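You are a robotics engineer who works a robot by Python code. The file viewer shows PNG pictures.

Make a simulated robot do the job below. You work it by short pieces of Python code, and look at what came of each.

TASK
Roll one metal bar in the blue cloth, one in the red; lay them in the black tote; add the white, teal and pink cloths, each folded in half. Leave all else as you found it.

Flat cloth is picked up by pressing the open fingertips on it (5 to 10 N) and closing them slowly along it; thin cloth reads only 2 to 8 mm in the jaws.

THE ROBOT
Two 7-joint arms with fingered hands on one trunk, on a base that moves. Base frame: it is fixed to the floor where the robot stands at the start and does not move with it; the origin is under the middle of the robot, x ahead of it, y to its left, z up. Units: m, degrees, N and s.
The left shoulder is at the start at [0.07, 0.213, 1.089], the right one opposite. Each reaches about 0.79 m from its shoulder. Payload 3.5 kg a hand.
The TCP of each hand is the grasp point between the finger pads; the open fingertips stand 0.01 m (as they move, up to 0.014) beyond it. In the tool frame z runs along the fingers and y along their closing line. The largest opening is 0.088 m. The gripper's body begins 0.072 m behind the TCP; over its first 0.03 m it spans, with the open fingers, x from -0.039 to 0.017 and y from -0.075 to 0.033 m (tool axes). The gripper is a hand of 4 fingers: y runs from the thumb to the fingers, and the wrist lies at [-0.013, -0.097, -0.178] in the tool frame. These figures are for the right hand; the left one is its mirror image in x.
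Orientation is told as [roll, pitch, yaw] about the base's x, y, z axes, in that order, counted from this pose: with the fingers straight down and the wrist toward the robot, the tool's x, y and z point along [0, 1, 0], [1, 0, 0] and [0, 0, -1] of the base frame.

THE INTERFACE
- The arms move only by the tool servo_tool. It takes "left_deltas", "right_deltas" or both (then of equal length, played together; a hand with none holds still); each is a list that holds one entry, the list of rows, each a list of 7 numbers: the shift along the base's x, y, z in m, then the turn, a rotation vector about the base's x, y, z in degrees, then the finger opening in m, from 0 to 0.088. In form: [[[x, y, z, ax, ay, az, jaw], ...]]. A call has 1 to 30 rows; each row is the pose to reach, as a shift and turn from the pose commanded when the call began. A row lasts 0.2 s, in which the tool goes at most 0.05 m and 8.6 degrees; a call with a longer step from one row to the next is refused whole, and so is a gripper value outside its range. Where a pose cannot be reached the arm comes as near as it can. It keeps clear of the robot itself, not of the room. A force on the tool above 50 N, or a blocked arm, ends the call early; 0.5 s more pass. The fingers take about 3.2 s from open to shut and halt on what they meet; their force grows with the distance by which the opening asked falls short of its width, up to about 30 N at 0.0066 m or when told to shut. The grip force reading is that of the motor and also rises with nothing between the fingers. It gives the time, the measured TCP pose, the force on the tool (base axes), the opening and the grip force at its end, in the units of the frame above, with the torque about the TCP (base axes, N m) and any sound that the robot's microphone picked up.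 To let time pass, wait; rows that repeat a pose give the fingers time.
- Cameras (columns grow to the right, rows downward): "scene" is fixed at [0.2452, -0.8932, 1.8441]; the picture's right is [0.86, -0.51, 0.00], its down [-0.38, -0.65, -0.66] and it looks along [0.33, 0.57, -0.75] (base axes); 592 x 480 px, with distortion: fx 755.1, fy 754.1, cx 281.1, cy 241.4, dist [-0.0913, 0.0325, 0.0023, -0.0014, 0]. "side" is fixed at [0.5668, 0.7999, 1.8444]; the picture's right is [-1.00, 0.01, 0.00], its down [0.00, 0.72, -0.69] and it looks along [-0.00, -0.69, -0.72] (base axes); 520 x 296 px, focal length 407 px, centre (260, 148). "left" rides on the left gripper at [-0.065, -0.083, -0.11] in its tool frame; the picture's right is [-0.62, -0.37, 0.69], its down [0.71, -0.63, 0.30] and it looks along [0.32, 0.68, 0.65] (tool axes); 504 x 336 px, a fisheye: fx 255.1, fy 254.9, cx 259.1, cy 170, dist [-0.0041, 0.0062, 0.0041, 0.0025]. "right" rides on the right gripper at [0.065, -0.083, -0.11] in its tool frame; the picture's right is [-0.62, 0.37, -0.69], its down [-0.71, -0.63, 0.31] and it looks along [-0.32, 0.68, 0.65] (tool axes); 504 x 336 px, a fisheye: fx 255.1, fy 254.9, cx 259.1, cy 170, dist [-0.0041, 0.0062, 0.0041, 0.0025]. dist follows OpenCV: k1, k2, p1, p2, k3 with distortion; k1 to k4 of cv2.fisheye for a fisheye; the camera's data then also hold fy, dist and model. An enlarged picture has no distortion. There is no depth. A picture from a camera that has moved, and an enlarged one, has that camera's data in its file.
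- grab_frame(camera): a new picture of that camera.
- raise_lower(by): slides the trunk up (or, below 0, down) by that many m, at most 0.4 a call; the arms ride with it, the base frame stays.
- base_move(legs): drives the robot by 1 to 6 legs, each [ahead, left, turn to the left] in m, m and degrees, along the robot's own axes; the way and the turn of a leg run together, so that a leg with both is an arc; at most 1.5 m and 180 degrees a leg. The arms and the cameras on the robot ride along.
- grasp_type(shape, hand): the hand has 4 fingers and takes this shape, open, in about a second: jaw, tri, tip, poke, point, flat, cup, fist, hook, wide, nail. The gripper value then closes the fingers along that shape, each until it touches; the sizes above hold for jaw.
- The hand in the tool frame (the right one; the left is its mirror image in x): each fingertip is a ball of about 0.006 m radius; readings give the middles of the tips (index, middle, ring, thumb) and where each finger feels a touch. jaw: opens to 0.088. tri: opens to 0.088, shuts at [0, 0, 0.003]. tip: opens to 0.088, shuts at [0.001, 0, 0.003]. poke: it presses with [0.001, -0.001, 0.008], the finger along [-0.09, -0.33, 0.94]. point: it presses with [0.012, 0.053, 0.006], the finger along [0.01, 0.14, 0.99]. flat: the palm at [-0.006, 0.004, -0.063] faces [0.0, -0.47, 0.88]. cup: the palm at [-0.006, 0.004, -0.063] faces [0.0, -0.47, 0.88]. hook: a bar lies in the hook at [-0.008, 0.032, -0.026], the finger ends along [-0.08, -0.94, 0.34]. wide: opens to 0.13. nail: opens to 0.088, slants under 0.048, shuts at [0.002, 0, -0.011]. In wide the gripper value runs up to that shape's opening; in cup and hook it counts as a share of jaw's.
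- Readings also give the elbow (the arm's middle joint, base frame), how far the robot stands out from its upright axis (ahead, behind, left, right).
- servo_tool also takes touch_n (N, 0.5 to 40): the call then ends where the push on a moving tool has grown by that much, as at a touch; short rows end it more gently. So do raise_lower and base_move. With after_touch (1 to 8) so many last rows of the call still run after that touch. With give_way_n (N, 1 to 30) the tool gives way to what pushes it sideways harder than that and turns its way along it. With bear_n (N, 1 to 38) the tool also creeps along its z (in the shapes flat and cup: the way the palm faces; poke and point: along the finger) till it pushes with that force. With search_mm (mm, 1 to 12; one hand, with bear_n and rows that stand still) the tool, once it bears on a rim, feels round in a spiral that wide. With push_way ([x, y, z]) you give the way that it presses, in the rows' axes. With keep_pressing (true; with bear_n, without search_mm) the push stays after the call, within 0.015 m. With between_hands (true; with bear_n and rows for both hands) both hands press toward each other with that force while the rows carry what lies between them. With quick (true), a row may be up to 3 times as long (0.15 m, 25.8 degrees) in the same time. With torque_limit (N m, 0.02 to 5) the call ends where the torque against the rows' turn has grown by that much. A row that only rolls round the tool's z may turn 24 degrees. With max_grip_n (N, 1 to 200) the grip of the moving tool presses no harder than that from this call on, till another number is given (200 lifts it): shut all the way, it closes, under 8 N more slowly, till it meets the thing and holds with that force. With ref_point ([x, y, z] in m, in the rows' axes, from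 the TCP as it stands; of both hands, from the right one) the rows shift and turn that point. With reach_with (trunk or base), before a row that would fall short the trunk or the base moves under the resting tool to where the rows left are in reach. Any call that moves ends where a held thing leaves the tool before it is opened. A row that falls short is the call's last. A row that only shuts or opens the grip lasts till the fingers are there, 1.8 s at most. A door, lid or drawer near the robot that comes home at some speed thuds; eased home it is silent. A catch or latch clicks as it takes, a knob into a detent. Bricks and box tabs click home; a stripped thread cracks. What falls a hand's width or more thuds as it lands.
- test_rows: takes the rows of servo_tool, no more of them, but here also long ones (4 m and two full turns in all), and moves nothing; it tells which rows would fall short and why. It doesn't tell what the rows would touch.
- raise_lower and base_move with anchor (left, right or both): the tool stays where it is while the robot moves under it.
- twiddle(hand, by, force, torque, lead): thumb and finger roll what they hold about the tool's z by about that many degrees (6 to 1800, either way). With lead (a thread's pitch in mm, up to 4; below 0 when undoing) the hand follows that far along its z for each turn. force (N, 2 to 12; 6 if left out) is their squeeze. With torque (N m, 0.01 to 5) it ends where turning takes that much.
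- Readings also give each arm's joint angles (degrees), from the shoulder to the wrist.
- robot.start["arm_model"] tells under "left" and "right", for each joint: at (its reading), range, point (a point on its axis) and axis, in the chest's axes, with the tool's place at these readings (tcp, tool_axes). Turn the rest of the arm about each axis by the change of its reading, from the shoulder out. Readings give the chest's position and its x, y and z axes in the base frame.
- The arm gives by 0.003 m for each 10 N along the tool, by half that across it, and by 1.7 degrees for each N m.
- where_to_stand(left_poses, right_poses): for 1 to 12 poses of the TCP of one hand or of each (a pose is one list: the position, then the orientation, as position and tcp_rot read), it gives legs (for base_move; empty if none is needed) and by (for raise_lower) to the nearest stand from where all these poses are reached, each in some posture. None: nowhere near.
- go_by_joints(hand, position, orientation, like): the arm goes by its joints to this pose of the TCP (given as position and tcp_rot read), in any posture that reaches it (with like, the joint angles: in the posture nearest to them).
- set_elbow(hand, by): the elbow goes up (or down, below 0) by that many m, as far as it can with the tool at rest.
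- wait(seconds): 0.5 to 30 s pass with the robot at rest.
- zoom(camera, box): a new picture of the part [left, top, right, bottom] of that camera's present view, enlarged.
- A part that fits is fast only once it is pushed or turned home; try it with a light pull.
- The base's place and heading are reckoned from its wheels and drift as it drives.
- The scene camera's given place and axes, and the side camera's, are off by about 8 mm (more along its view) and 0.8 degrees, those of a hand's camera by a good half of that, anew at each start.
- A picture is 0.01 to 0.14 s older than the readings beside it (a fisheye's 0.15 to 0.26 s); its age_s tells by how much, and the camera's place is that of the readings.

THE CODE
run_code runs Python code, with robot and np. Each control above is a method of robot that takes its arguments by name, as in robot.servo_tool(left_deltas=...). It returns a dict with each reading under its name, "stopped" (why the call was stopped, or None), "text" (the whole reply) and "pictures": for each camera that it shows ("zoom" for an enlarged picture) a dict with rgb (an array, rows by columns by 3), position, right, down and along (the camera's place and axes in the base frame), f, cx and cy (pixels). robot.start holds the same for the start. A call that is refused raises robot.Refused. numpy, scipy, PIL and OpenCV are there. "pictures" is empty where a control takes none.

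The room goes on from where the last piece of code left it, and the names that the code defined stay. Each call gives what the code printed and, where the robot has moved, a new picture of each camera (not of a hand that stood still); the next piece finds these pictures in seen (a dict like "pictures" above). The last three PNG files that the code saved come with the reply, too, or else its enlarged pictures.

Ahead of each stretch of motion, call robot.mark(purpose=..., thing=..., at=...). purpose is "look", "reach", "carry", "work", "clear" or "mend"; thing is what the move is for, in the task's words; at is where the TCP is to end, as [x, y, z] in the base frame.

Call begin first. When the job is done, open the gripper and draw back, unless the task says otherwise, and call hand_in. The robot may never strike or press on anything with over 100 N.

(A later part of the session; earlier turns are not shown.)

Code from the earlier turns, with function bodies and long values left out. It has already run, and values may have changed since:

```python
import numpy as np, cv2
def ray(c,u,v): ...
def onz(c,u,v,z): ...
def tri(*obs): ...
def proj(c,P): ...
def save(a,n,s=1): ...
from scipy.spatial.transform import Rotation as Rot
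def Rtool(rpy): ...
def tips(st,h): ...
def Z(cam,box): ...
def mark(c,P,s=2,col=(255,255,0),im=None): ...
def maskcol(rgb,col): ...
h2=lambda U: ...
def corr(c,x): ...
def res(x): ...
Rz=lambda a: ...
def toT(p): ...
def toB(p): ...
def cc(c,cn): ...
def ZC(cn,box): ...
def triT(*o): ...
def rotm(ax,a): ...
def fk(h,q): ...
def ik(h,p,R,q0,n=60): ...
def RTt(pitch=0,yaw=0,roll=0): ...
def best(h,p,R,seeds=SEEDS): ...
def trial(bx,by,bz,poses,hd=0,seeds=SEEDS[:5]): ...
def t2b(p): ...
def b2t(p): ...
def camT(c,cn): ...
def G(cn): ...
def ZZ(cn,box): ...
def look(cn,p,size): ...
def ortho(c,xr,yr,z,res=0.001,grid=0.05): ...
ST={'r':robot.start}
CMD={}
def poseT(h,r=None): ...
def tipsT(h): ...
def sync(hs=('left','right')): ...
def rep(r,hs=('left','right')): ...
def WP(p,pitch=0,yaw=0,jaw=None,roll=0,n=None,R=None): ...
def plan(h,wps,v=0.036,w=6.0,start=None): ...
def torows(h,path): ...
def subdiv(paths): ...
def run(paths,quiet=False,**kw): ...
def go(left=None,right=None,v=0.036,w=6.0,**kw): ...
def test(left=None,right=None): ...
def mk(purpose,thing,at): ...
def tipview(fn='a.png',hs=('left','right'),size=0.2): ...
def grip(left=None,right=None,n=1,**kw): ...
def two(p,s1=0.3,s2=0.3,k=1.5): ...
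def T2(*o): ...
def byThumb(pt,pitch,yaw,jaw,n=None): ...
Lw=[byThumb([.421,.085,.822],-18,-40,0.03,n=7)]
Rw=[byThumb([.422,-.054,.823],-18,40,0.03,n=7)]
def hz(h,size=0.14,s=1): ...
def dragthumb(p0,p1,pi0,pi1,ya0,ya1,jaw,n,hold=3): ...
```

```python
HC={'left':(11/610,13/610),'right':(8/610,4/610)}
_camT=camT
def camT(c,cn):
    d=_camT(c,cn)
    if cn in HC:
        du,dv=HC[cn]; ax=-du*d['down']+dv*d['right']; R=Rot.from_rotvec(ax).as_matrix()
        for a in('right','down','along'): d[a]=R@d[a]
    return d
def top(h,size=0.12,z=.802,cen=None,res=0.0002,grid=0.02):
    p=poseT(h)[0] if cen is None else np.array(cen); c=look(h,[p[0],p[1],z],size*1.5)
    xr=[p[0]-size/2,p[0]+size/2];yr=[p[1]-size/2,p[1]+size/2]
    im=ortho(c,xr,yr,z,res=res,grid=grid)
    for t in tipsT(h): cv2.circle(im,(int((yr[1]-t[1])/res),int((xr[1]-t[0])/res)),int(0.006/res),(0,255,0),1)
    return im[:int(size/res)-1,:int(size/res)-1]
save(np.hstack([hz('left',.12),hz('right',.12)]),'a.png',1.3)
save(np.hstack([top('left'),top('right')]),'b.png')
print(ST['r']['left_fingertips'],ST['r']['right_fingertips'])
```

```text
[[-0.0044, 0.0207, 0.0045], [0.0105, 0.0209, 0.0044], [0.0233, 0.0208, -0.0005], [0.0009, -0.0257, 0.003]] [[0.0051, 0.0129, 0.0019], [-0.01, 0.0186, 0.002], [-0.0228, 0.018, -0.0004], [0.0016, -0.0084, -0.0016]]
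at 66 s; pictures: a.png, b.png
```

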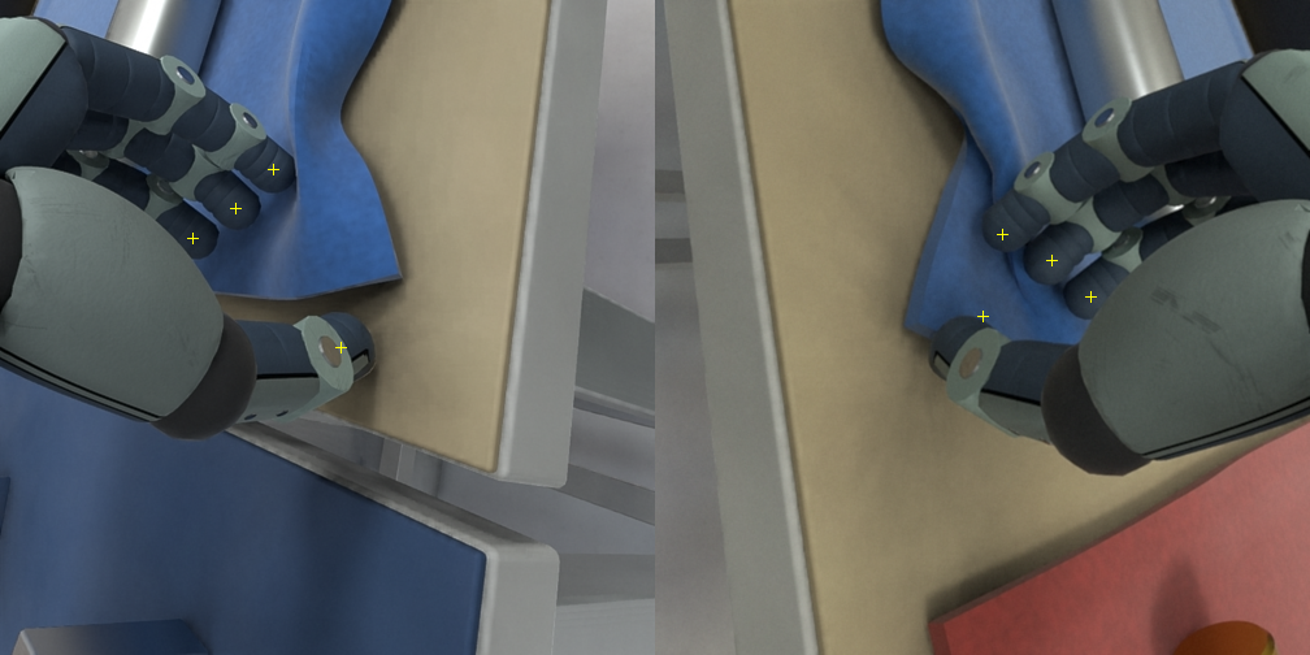

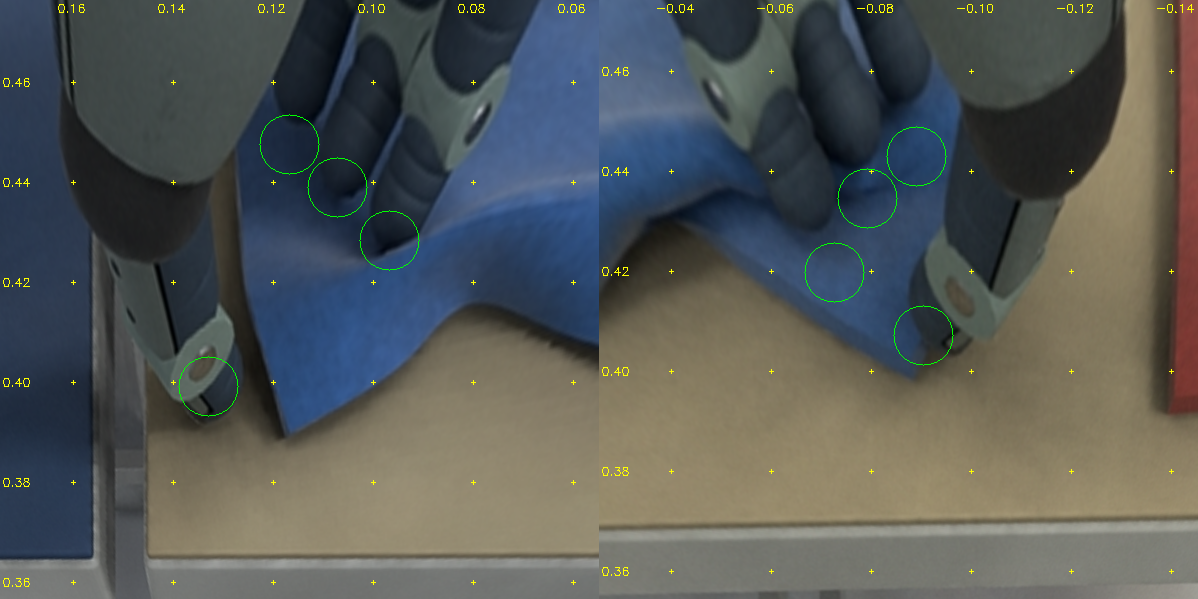

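```python
mk('work','blue cloth: pinch both near corners',[.4176,-.079,.811])
CMD['left'][2]=0.03;CMD['right'][2]=0.03
go(left=[WP([.413,.11,.819],pitch=-3,yaw=-45,n=2),WP([.409,.104,.8115],yaw=-43,n=2)],
   right=[WP([.415,-.083,.823],pitch=-3,yaw=40,jaw=.027,n=2),WP([.4176,-.079,.8145],yaw=35,n=2)],quiet=True)
def pinch(hs,f=6,shift=None,hold=3,**kw):
    n=int(np.ceil(max(CMD[h][2] for h in hs)/0.004));paths={}
    for h in hs:
        p,R,j=CMD[h];d=np.array((shift or {}).get(h,[0,0,0]))
        paths[h]=[(p,R,j)]*hold+[(p+d*s,R,j*(1-s)) for s in np.linspace(0,1,n+1)[1:]]+[(p+d,R,0.)]*2
    r=run(paths,bear_n=f,**kw)
    for h in hs: print(h,r[h+'_fingertips'])
    return r
r=pinch(['left','right'])
save(np.hstack([hz('left',.16),hz('right',.16)]),'a.png',1.3)
save(look('side',[.44,.01,.81],0.42)['rgb'],'b.png',2)
```

```text
t 69.2 stopped: stopped in row 4 (right hand): the held thing left the tool; the commanded pose is now the measured one
  left [0.4121 0.1013 0.808 ] rpy [  0.1  -0.5 -43. ] F [ 1.2 -1.2  1.4] M [0.07, -0.03, 0.05] w 0.0166 gf 7.2 q [130.  35.  18. 127.   2.  15. -65.]
  right [ 0.4184 -0.0792  0.8134] rpy [-0.1 -0.2 34.7] F [-1.4 -0.6  2.7] M [0.01, -0.07, -0.03] w 0.0227 gf 0.0 q [123.  14.  39. 123.  22.  26. -30.]
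   > left_mean force: [0.86, -0.23, 2.47]
   > right_mean force: [0.21, 0.31, 3.14]
   > left joints allow a turn about the tool's z of: [160.0, -260.0]
   > right joints allow a turn about the tool's z of: [100.0, -160.0]
   > stopped in row 4 (right hand): the held thing left the tool; the commanded pose is now the measured one
left [[-0.0044, 0.0128, 0.0023], [0.0096, 0.0126, 0.0015], [0.0231, 0.0097, -0.0003], [-0.0011, -0.0067, 0.0001]]
right [[0.0046, 0.0173, 0.0026], [-0.0089, 0.0168, 0.0032], [-0.0232, 0.0182, -0.0003], [0.0, -0.0181, 0.0023]]
at 69 s; pictures: scene, right, left, side, a.png, b.png
```

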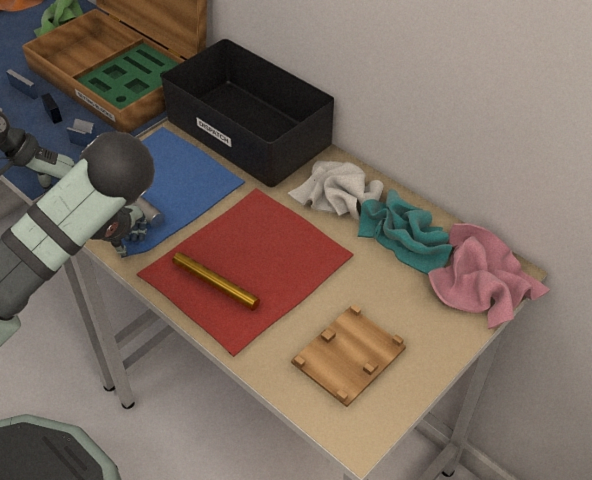

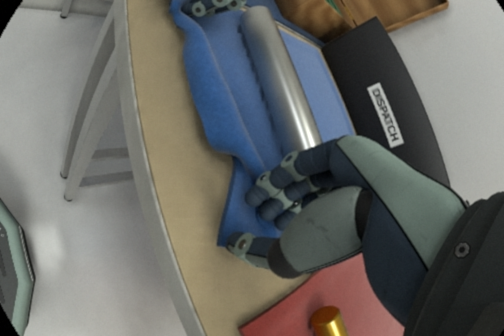

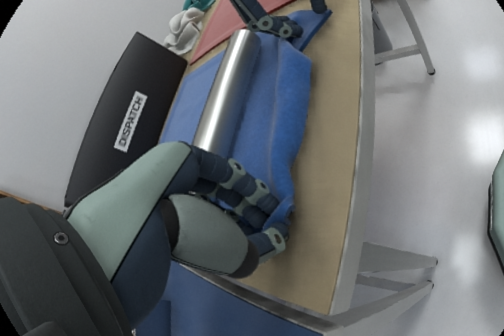

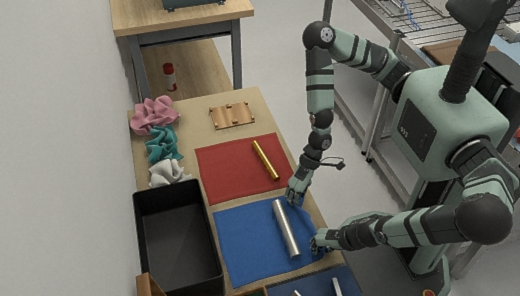

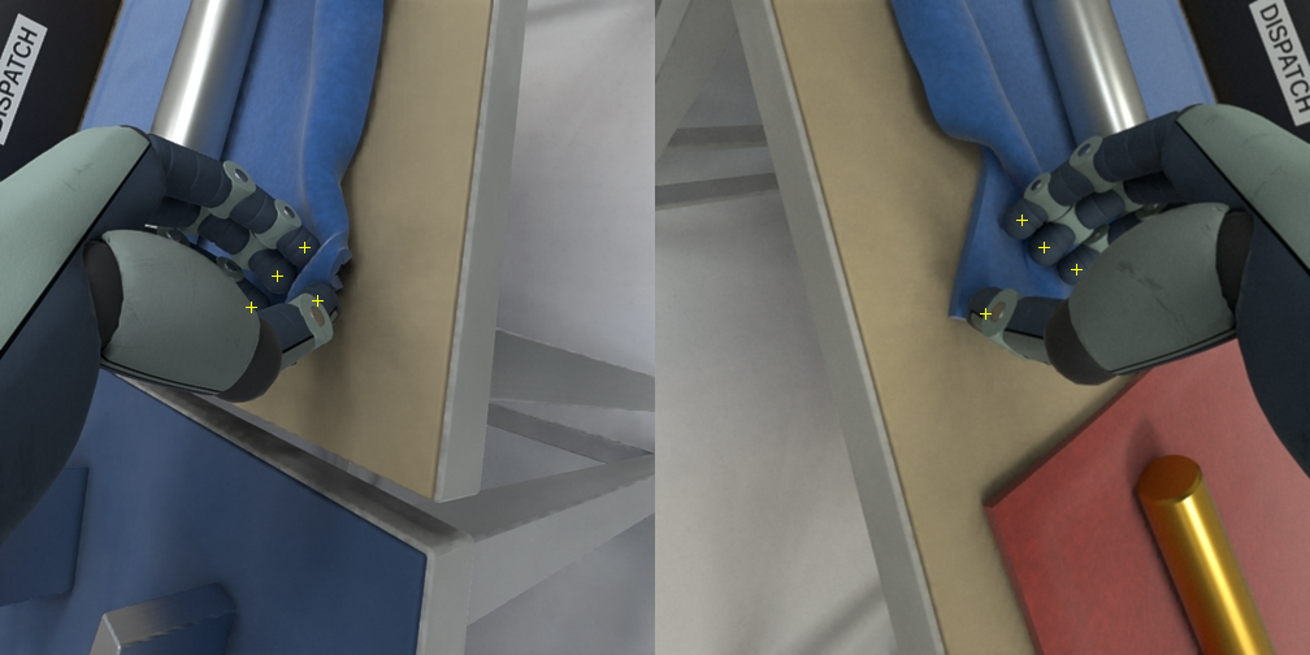

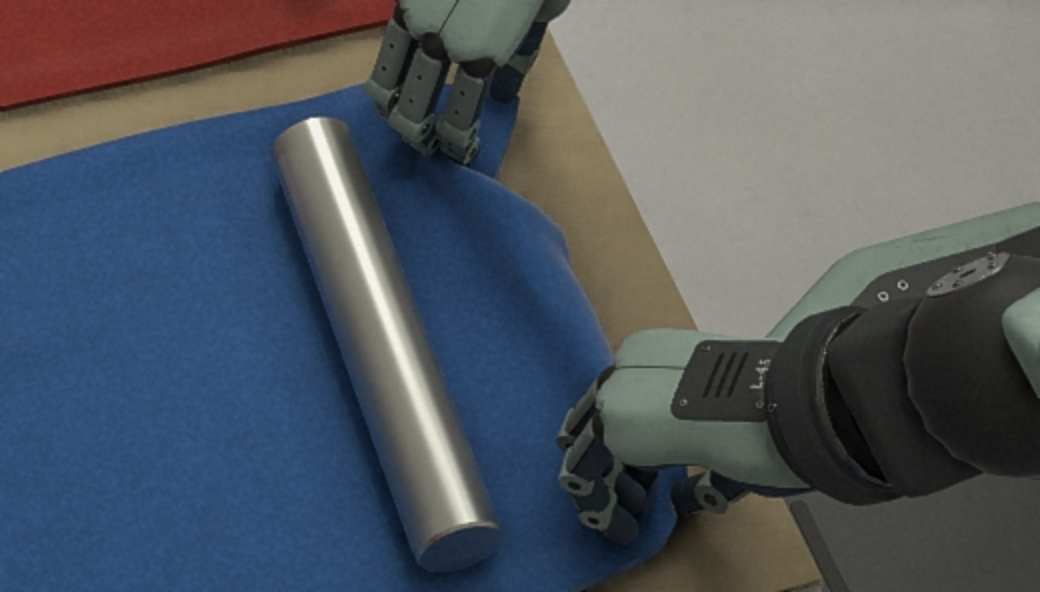

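```python
CMD['left'][2]=0.016;CMD['right'][2]=0.023
r=pinch(['left','right'],hold=1)
save(np.hstack([hz('left',.16),hz('right',.16)]),'a.png',1.3)
save(look('side',[.44,.01,.81],0.42)['rgb'],'b.png',2)
```

```text
t 71.6 stopped: stopped in row 6 (right hand): the held thing left the tool; the commanded pose is now the measured one
  left [0.4123 0.1008 0.8078] rpy [  0.   -0.8 -43.1] F [ 0.8 -0.   2.3] M [0.04, -0.07, 0.04] w 0.0059 gf 29.3 q [129.  35.  18. 127.   2.  15. -66.]
  right [ 0.4202 -0.0779  0.8124] rpy [-0.2 -0.4 34.7] F [ 1.4 -0.3  2.4] M [0.04, -0.06, 0.0] w 0.0074 gf 29.9 q [122.  13.  39. 123.  22.  26. -30.]
   > left_mean force: [1.72, -0.68, 4.89]
   > right_mean force: [0.64, 0.56, 4.48]
   > left joints allow a turn about the tool's z of: [160.0, -260.0]
   > right joints allow a turn about the tool's z of: [100.0, -160.0]
   > stopped in row 6 (right hand): the held thing left the tool; the commanded pose is now the measured one
left [[-0.0042, 0.0117, 0.0021], [0.0105, 0.0087, 0.0016], [0.0234, 0.0057, 0.0013], [-0.0002, -0.0025, -0.0001]]
right [[0.0049, 0.0068, 0.0021], [-0.0086, 0.0087, 0.0004], [-0.0229, 0.008, -0.0004], [0.0001, -0.0003, -0.0006]]
at 72 s; pictures: scene, right, left, side, a.png, b.png
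```

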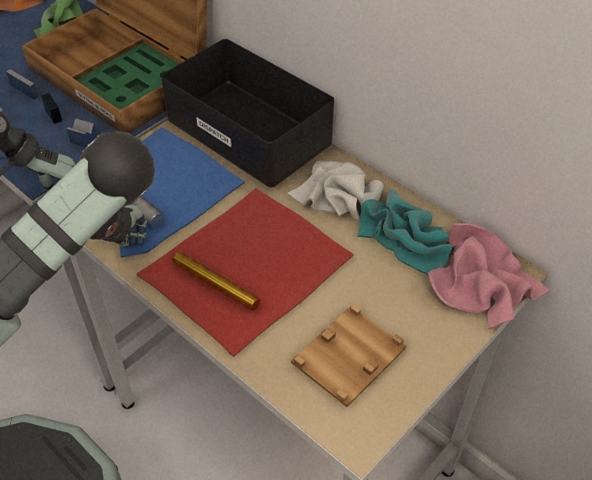

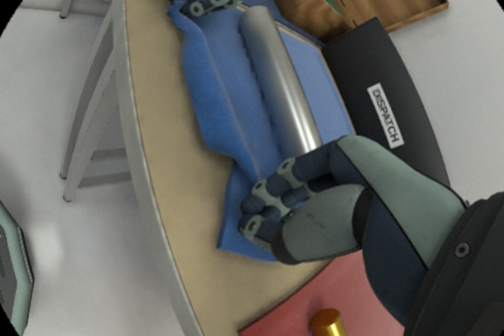

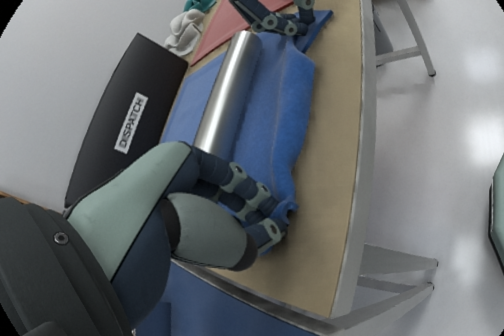

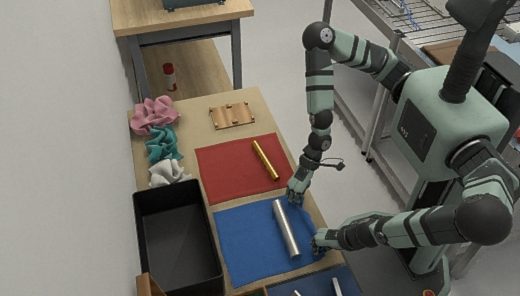

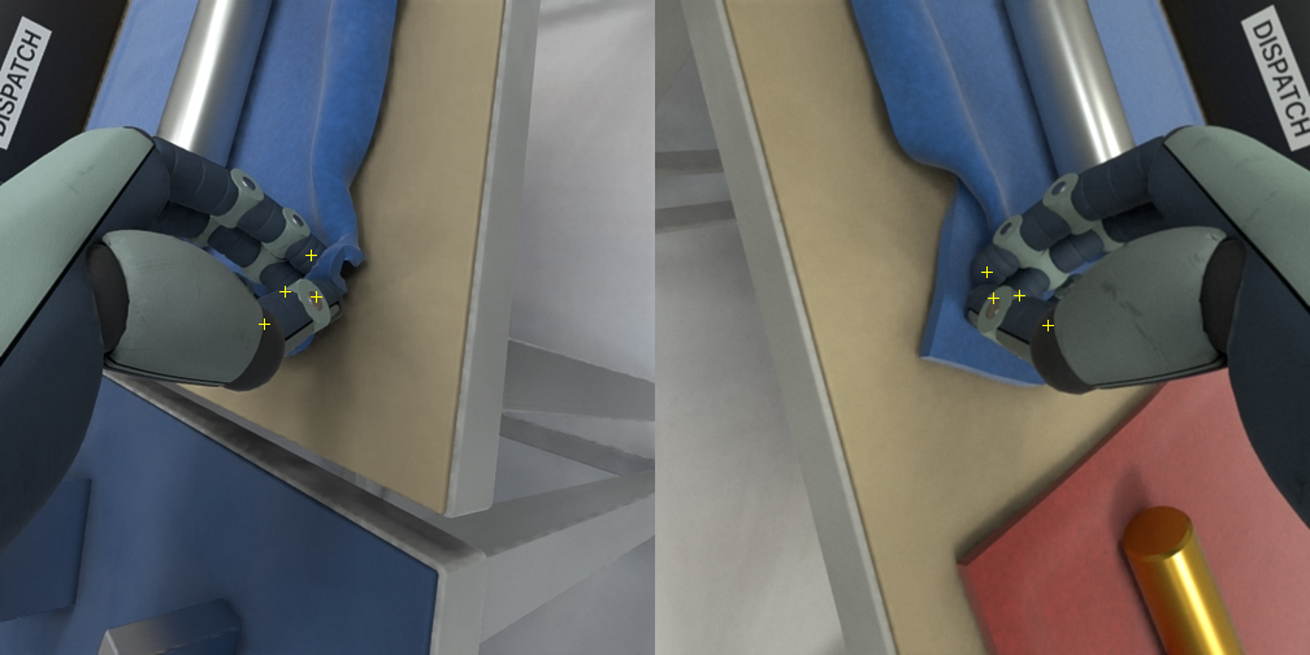

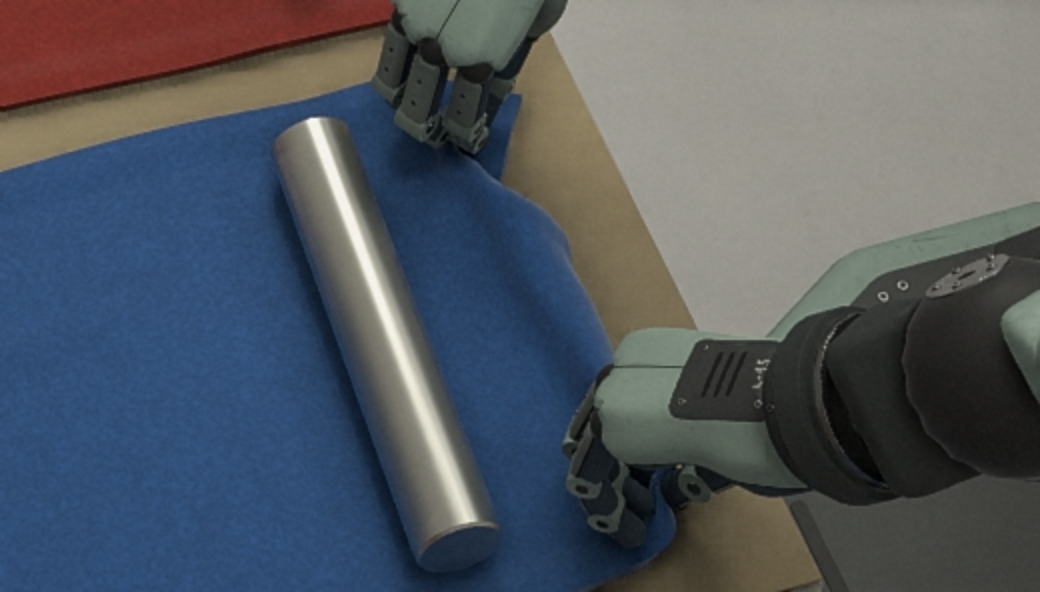

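```python
CMD['left'][2]=0.0
save(top('right',size=0.14),'a.png')
save(ortho(look('scene',[.43,-.08,.8],0.2),[.36,.52],[-.16,0.0],.802,res=0.0002,grid=0.02),'b.png')
```

```text
at 72 s; pictures: a.png, b.png
```

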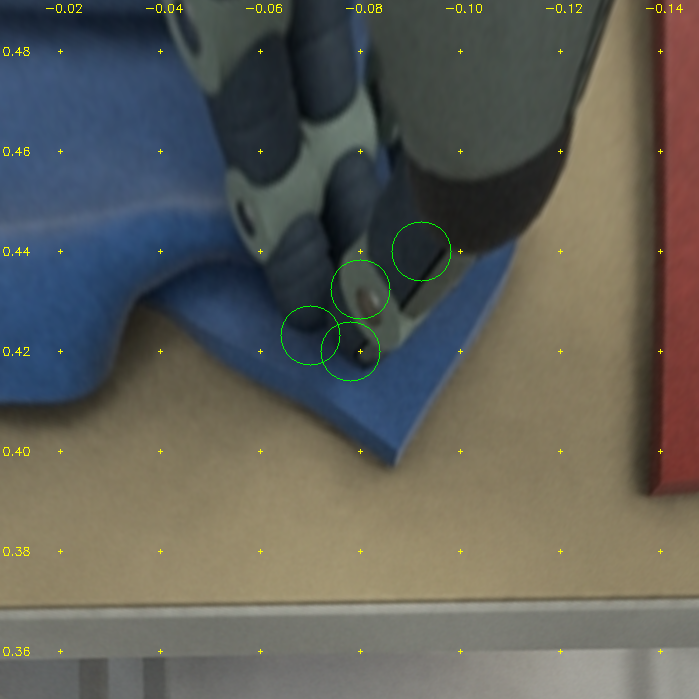

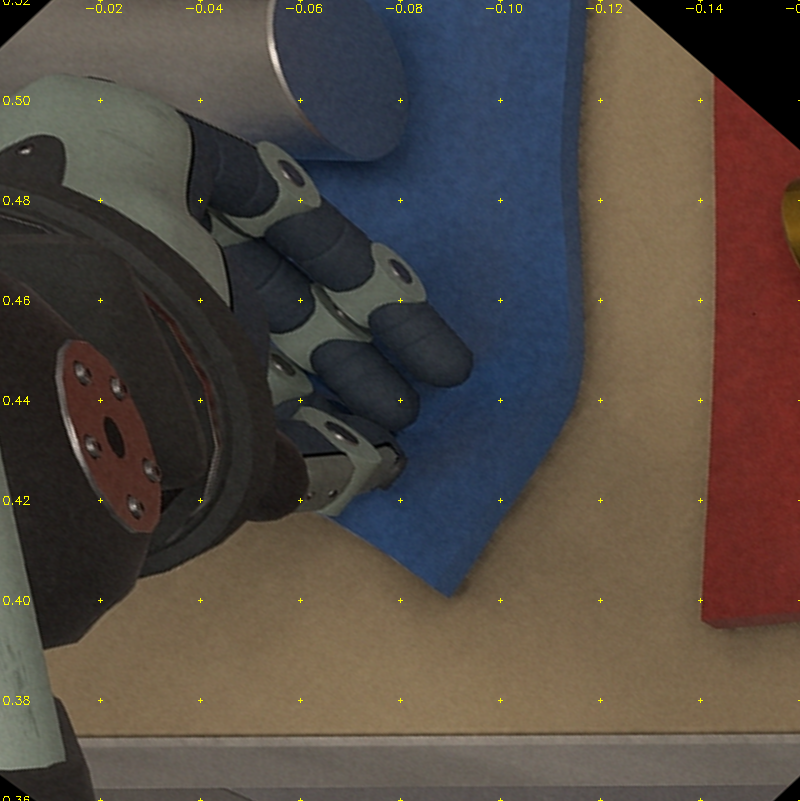

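```python
mk('mend','blue cloth: pinch the right near corner again',[.42,-.087,.811])
CMD['right'][2]=0.008
w=byThumb([.400,-.098,.8075],-5,28,0.032)
go(right=[WP(w['p']+[0,0.003,0.011],pitch=-3,yaw=31,jaw=0.026,n=3),WP(w['p']+[0,0,0.007],R=w['R'],jaw=0.032,n=2),WP(w['p']+[0,0,0.001],R=w['R'],n=2)])
save(np.hstack([top('right',size=0.12),cv2.resize(hz('right',.12),(899,599))]),'a.png')
```

```text
t 73.6 stopped: None
  right [ 0.4181 -0.0878  0.8122] rpy [ 0.3 -5.  28.2] F [ 0.3 -0.1  1.6] M [-0.01, 0.01, 0.01] w 0.0302 gf 0.1 q [122.  14.  38. 127.  23.  36. -23.]
   > right_touch: [-, -, -, [0.0015, -0.0247, 0.0103]]
   > right joints allow a turn about the tool's z of: [130.0, -160.0]
at 74 s; pictures: scene, right, left, side, a.png
```

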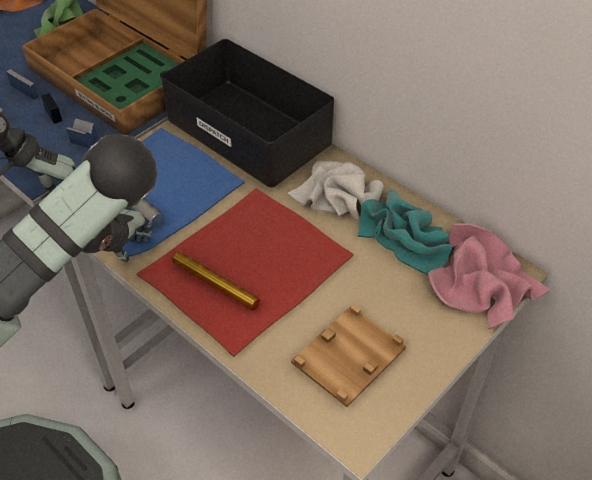

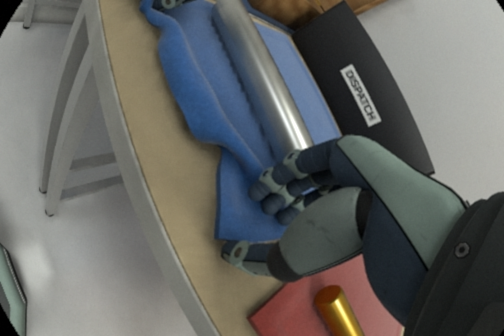

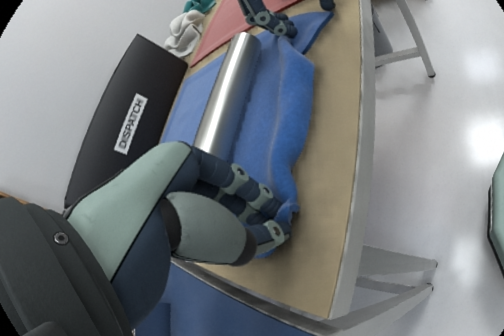

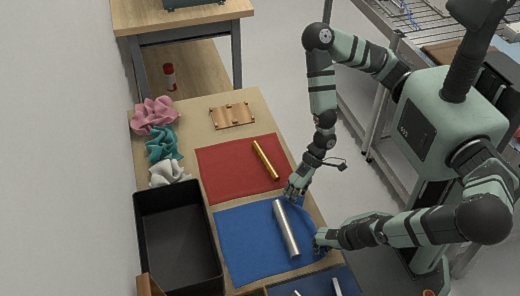

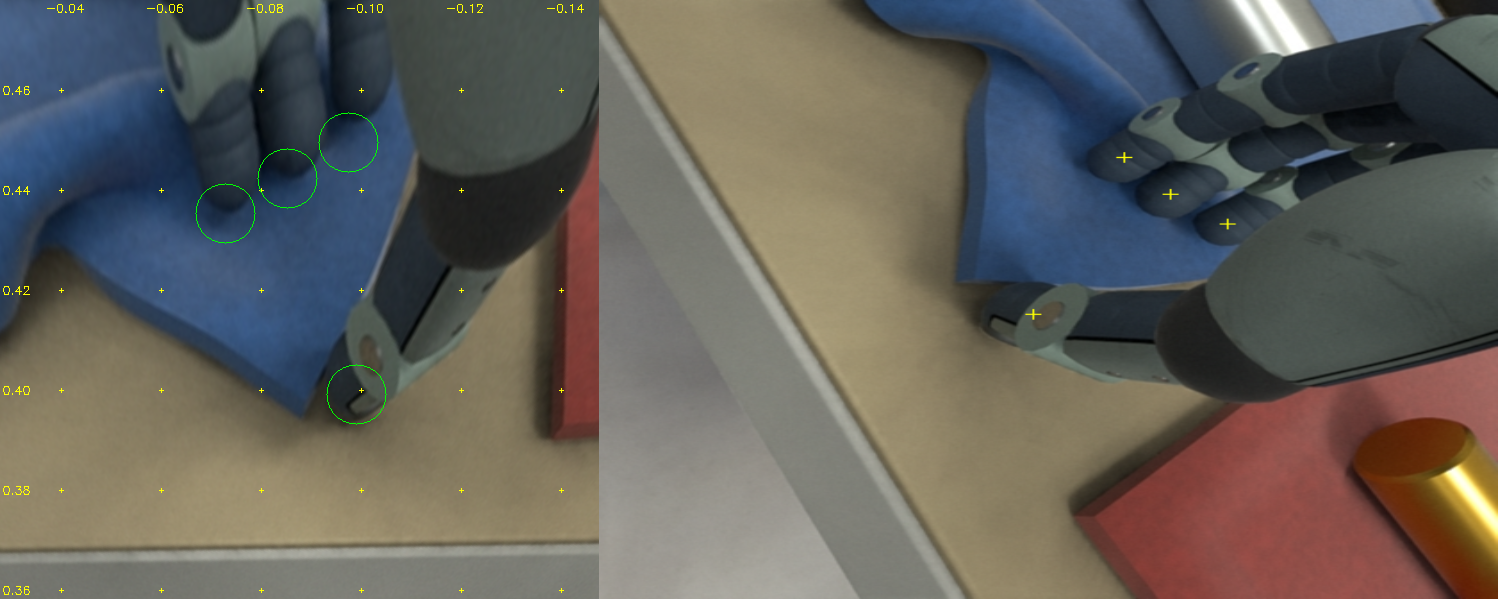

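```python
r=pinch(['right'],f=7,hold=3)
save(np.hstack([hz('left',.16),hz('right',.16)]),'a.png',1.3)
```

```text
t 78.5 stopped: None
  right [ 0.4202 -0.0876  0.8103] rpy [ 0.1 -5.4 28.1] F [ 2.1 -0.1  7.8] M [0.02, -0.09, -0.03] w 0.0081 gf 30.2 q [121.  13.  38. 126.  23.  37. -23.]
   > left_mean force: [0.68, -2.18, 3.73]
   > right_mean force: [0.94, 0.47, 6.4]
   > right joints allow a turn about the tool's z of: [130.0, -160.0]
right [[0.0073, 0.0107, 0.0034], [-0.0094, 0.0118, 0.0024], [-0.0235, 0.0062, 0.0014], [0.0019, -0.0022, -0.0002]]
at 79 s; pictures: scene, right, side, a.png
```

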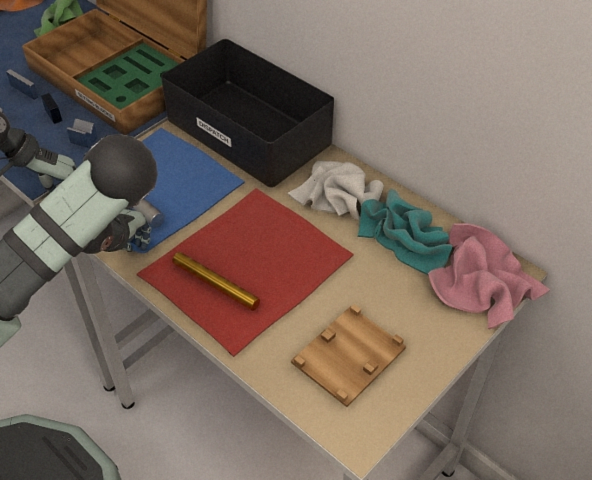

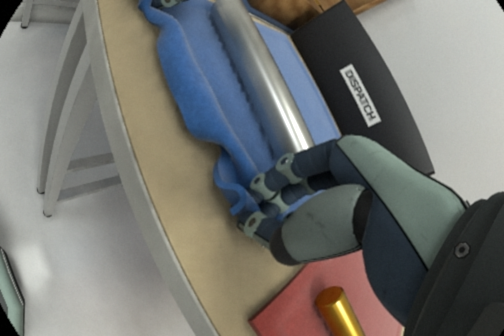

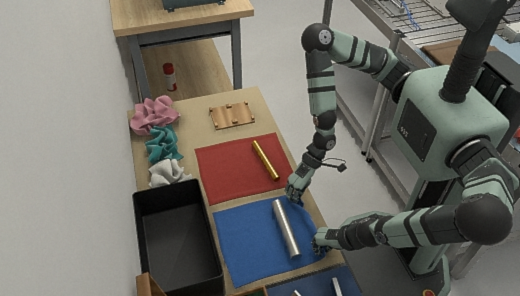

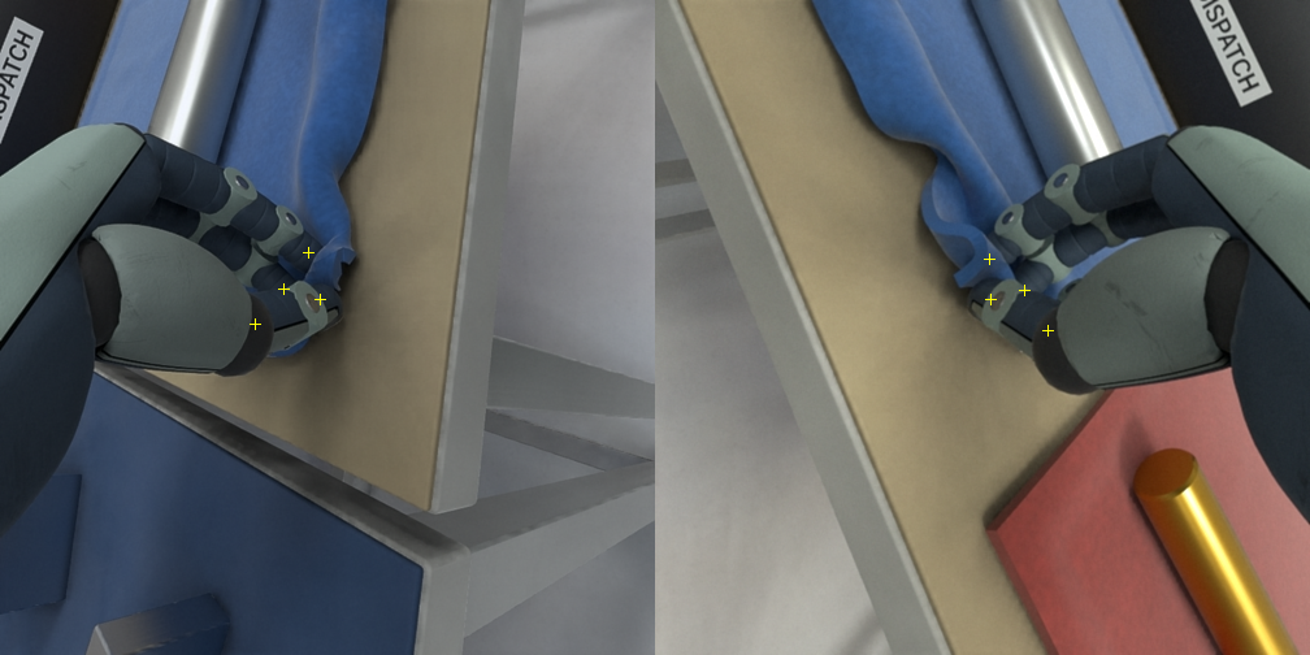

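```python
Ry=lambda a:Rot.from_euler('y',a,degrees=True).as_matrix()
RL=CMD['left'][1].copy();RR=CMD['right'][1].copy()
CMD['left'][2]=0.;CMD['right'][2]=0.
mk('work','blue cloth: fold the edge over the bar',[.48,-.097,.872])
r=go(left=[WP([.424,.112,.838],R=Ry(2)@RL,n=3),WP([.45,.118,.864],R=Ry(8)@RL,n=3),WP([.48,.119,.872],R=Ry(14)@RL,n=3)],
     right=[WP([.428,-.094,.840],R=Ry(2)@RR,n=3),WP([.452,-.097,.866],R=Ry(8)@RR,n=3),WP([.48,-.097,.874],R=Ry(14)@RR,n=3)])
two([.48,.012,.83],0.46,0.38)
```

```text
t 80.8 stopped: None
  left [0.4803 0.1177 0.8713] rpy [ -9.6   9.5 -44. ] F [-0.2 -3.  -0.3] M [-0.03, -0.07, 0.01] w 0.0 gf 29.6 q [134.  29.  21. 103.   9. -22. -53.]
  right [ 0.4789 -0.0964  0.8713] rpy [ 6.8  7.3 28.3] F [0.1 2.5 0.5] M [0.06, 0.06, 0.05] w 0.0038 gf 30.0 q [129.  17.  40. 108.  24.  -2. -26.]
   > left joints allow a turn about the tool's z of: [200.0, -140.0]
   > right joints allow a turn about the tool's z of: [90.0, -210.0]
at 81 s; pictures: scene, right, left, side, a.png, b.png
```

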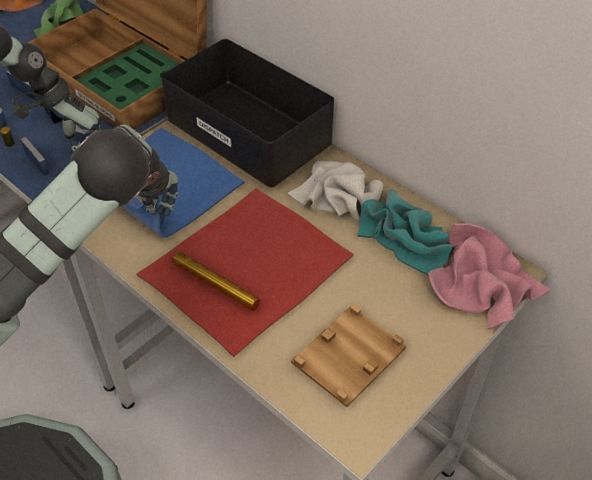

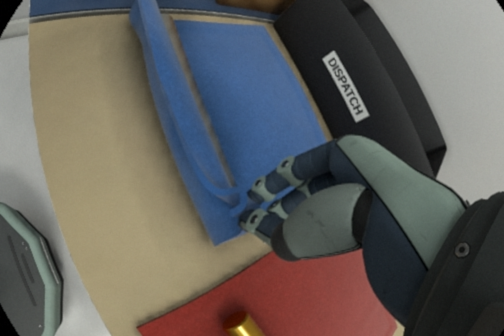

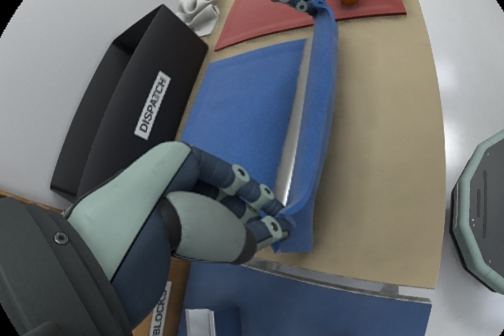

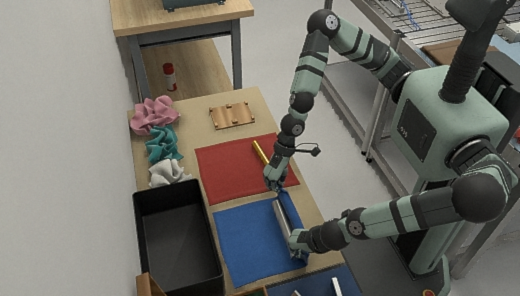

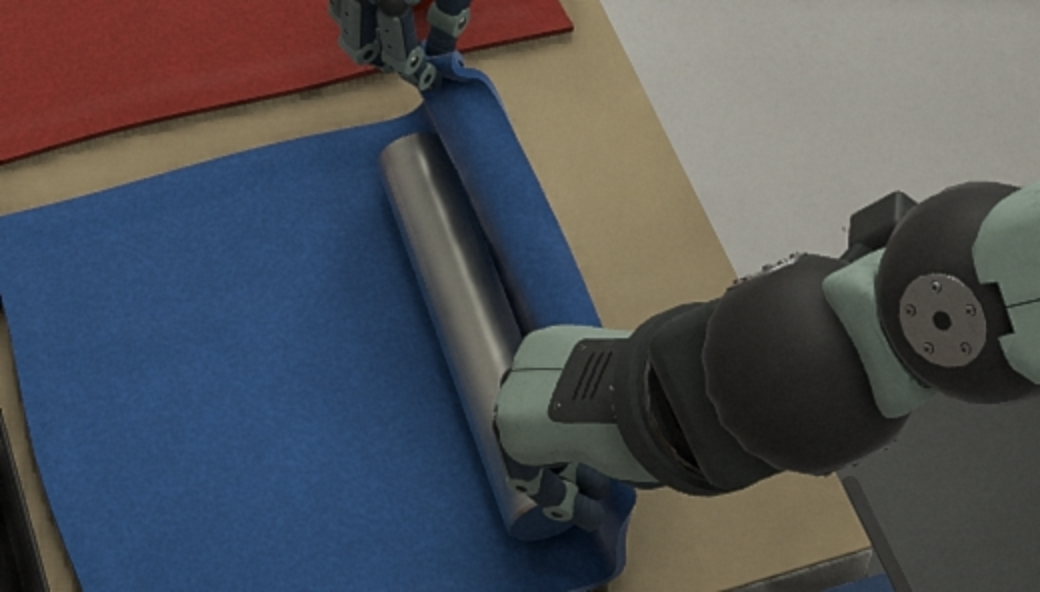

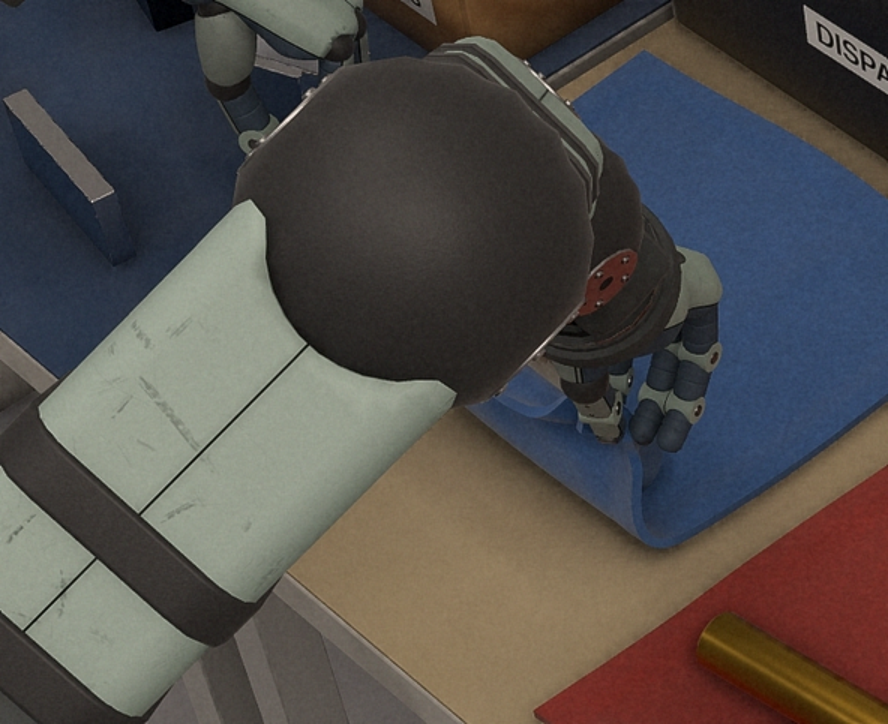

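```python
r=go(left=[WP([.513,.117,.866],R=Ry(22)@RL,n=2),WP([.54,.116,.846],R=Ry(30)@RL,n=3),WP([.548,.116,.826],R=Ry(35)@RL,n=3)],
     right=[WP([.511,-.095,.868],R=Ry(22)@RR,n=2),WP([.538,-.094,.848],R=Ry(32)@RR,n=3),WP([.546,-.094,.827],R=Ry(38)@RR,n=3)])
two([.52,.012,.82],0.42,0.36)
save(np.hstack([hz('left',.22),hz('right',.22)]),'c.png',1.3)
```

```text
t 83.3 stopped: None
  left [0.5486 0.1158 0.8253] rpy [-25.1  24.2 -48.5] F [ 0.1 -1.1  0.7] M [0.06, -0.12, 0.01] w 0.0 gf 29.7 q [106.  14.  25.  54.   8. -61. -47.]
  right [ 0.5451 -0.093   0.8237] rpy [19.1 28.  32.2] F [0.1 0.4 0.5] M [0.04, -0.03, -0.01] w 0.0 gf 30.2 q [108.   3.  35.  59.  23. -46. -31.]
   > left joints allow a turn about the tool's z of: [20.0, -110.0]
   > right joints allow a turn about the tool's z of: [50.0, -40.0]
at 83 s; pictures: scene, right, left, side, a.png, b.png, c.png
```

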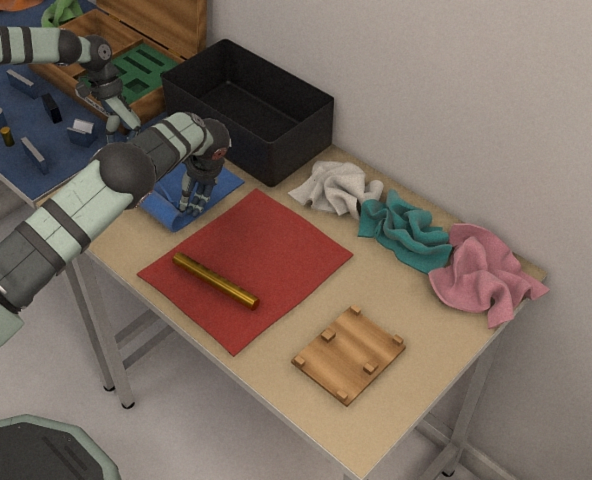

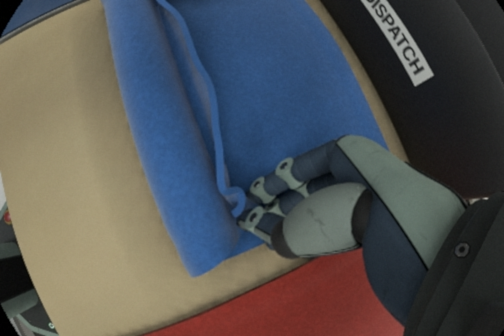

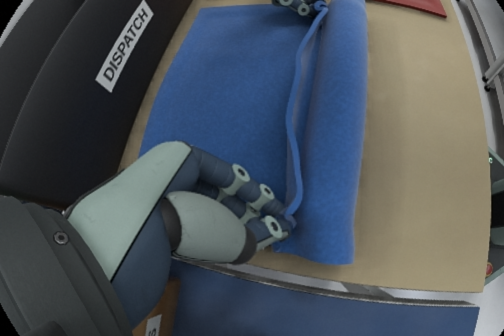

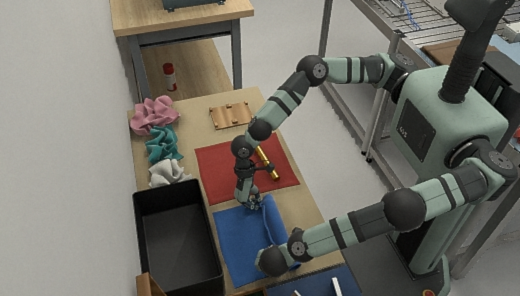

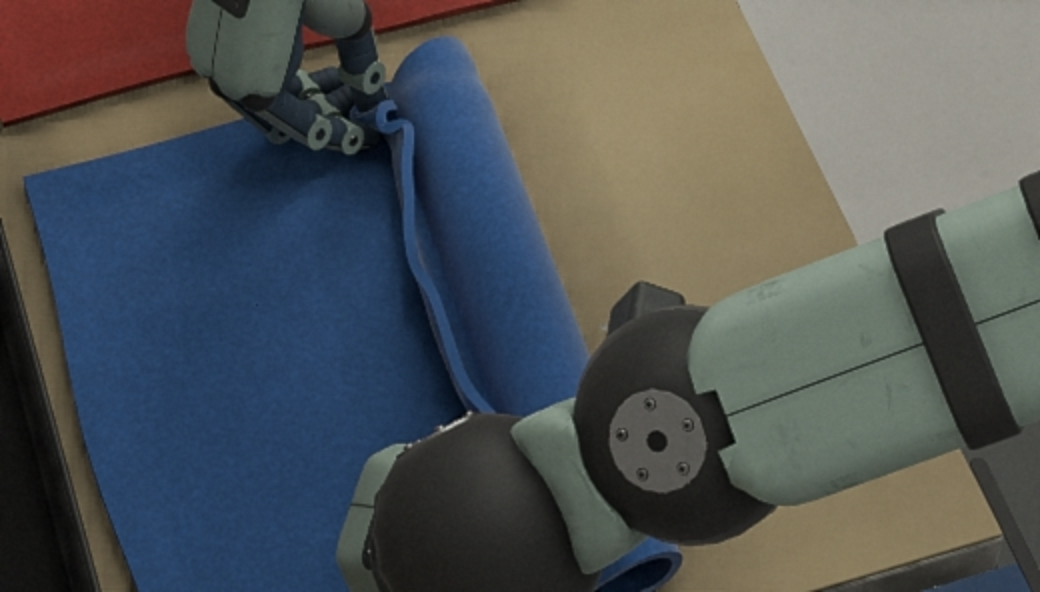

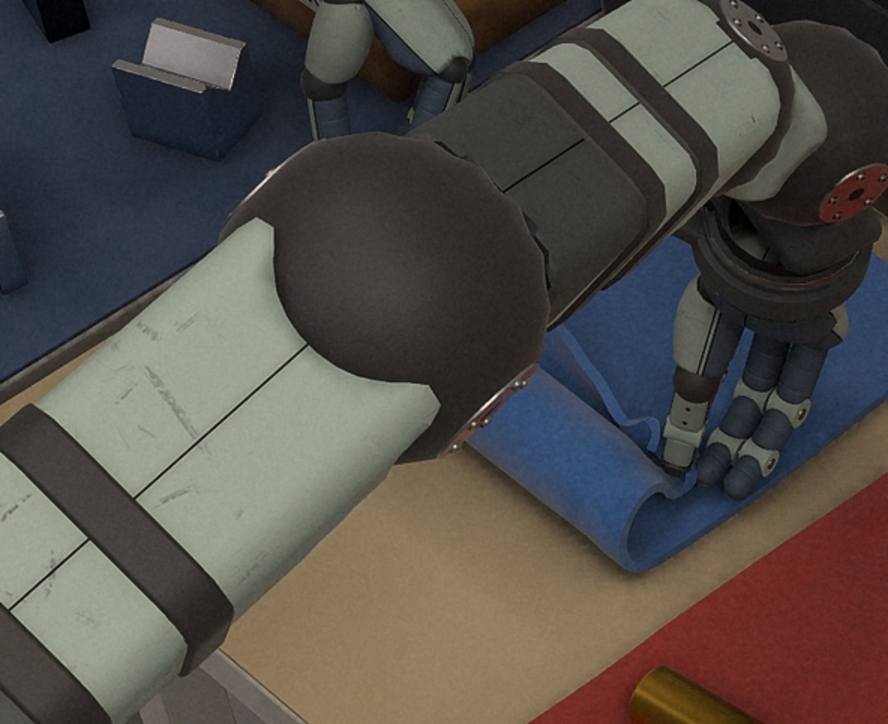

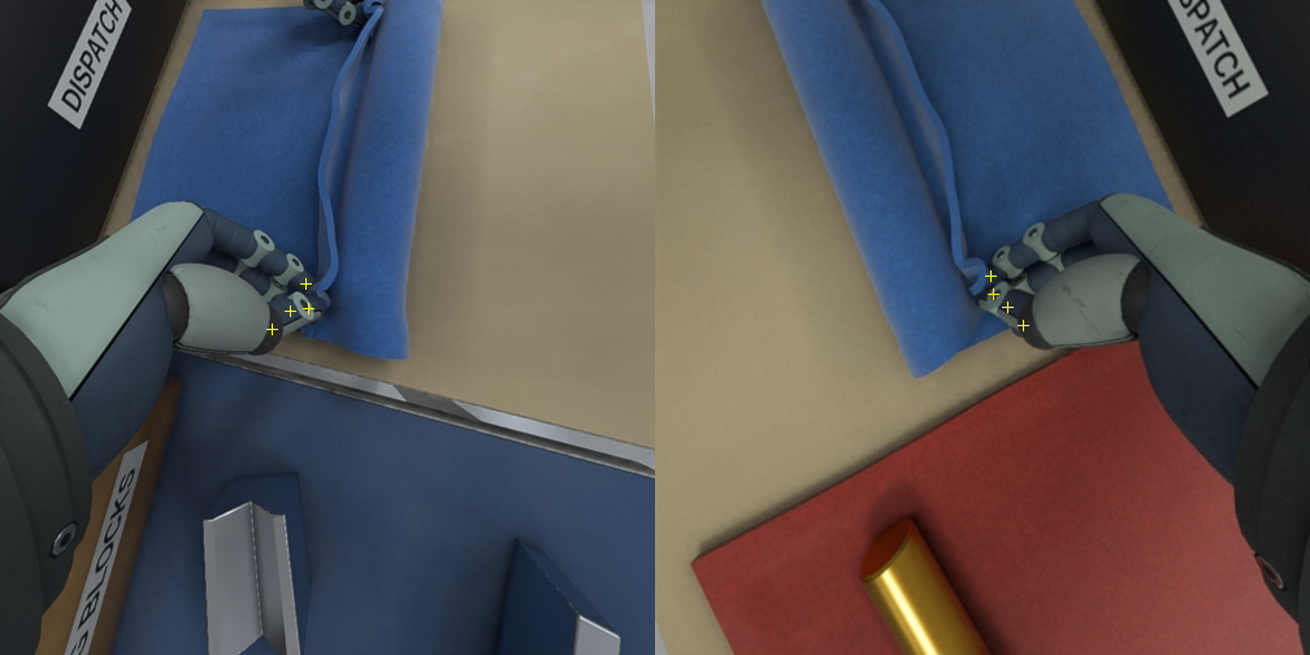

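```python
mk('clear','blue cloth corners',[.52,.06,.90])
go(left=[WP([.554,.115,.828],R=Ry(28)@RL,jaw=0.022,n=5)],right=[WP([.553,-.093,.829],R=Ry(30)@RR,jaw=0.022,n=5)],quiet=True)
go(left=[WP([.558,.117,.86],R=Ry(22)@RL,jaw=0.03,n=3),WP([.525,.03,.905],pitch=-10,yaw=-5,jaw=0.062,n=8)],
   right=[WP([.557,-.097,.86],R=Ry(24)@RR,jaw=0.03,n=3),WP([.49,-.255,.90],pitch=0,yaw=10,jaw=0.04,n=8)])
two([.53,.012,.82],0.42,0.36)
save(np.hstack([G('left')['rgb'],G('right')['rgb']]),'c.png',1.3)
```

```text
t 89.2 stopped: None
  left [0.524  0.0303 0.904 ] rpy [ 0.4 -9.9 -5. ] F [-0.5  0.1 -0.1] M [0.0, -0.06, 0.02] w 0.0631 gf 0.0 q [135.   8.  36. 114.  35.  21.   1.]
  right [ 0.4887 -0.2548  0.8968] rpy [ 0.1  0.4 10.2] F [0.2 0.  0. ] M [0.0, 0.03, 0.01] w 0.0387 gf 0.0 q [141.  35.  27. 119.  30.  10. -28.]
   > left joints allow a turn about the tool's z of: [220.0, -90.0]
   > right joints allow a turn about the tool's z of: [230.0, -210.0]
at 89 s; pictures: scene, right, left, side, a.png, b.png, c.png
```

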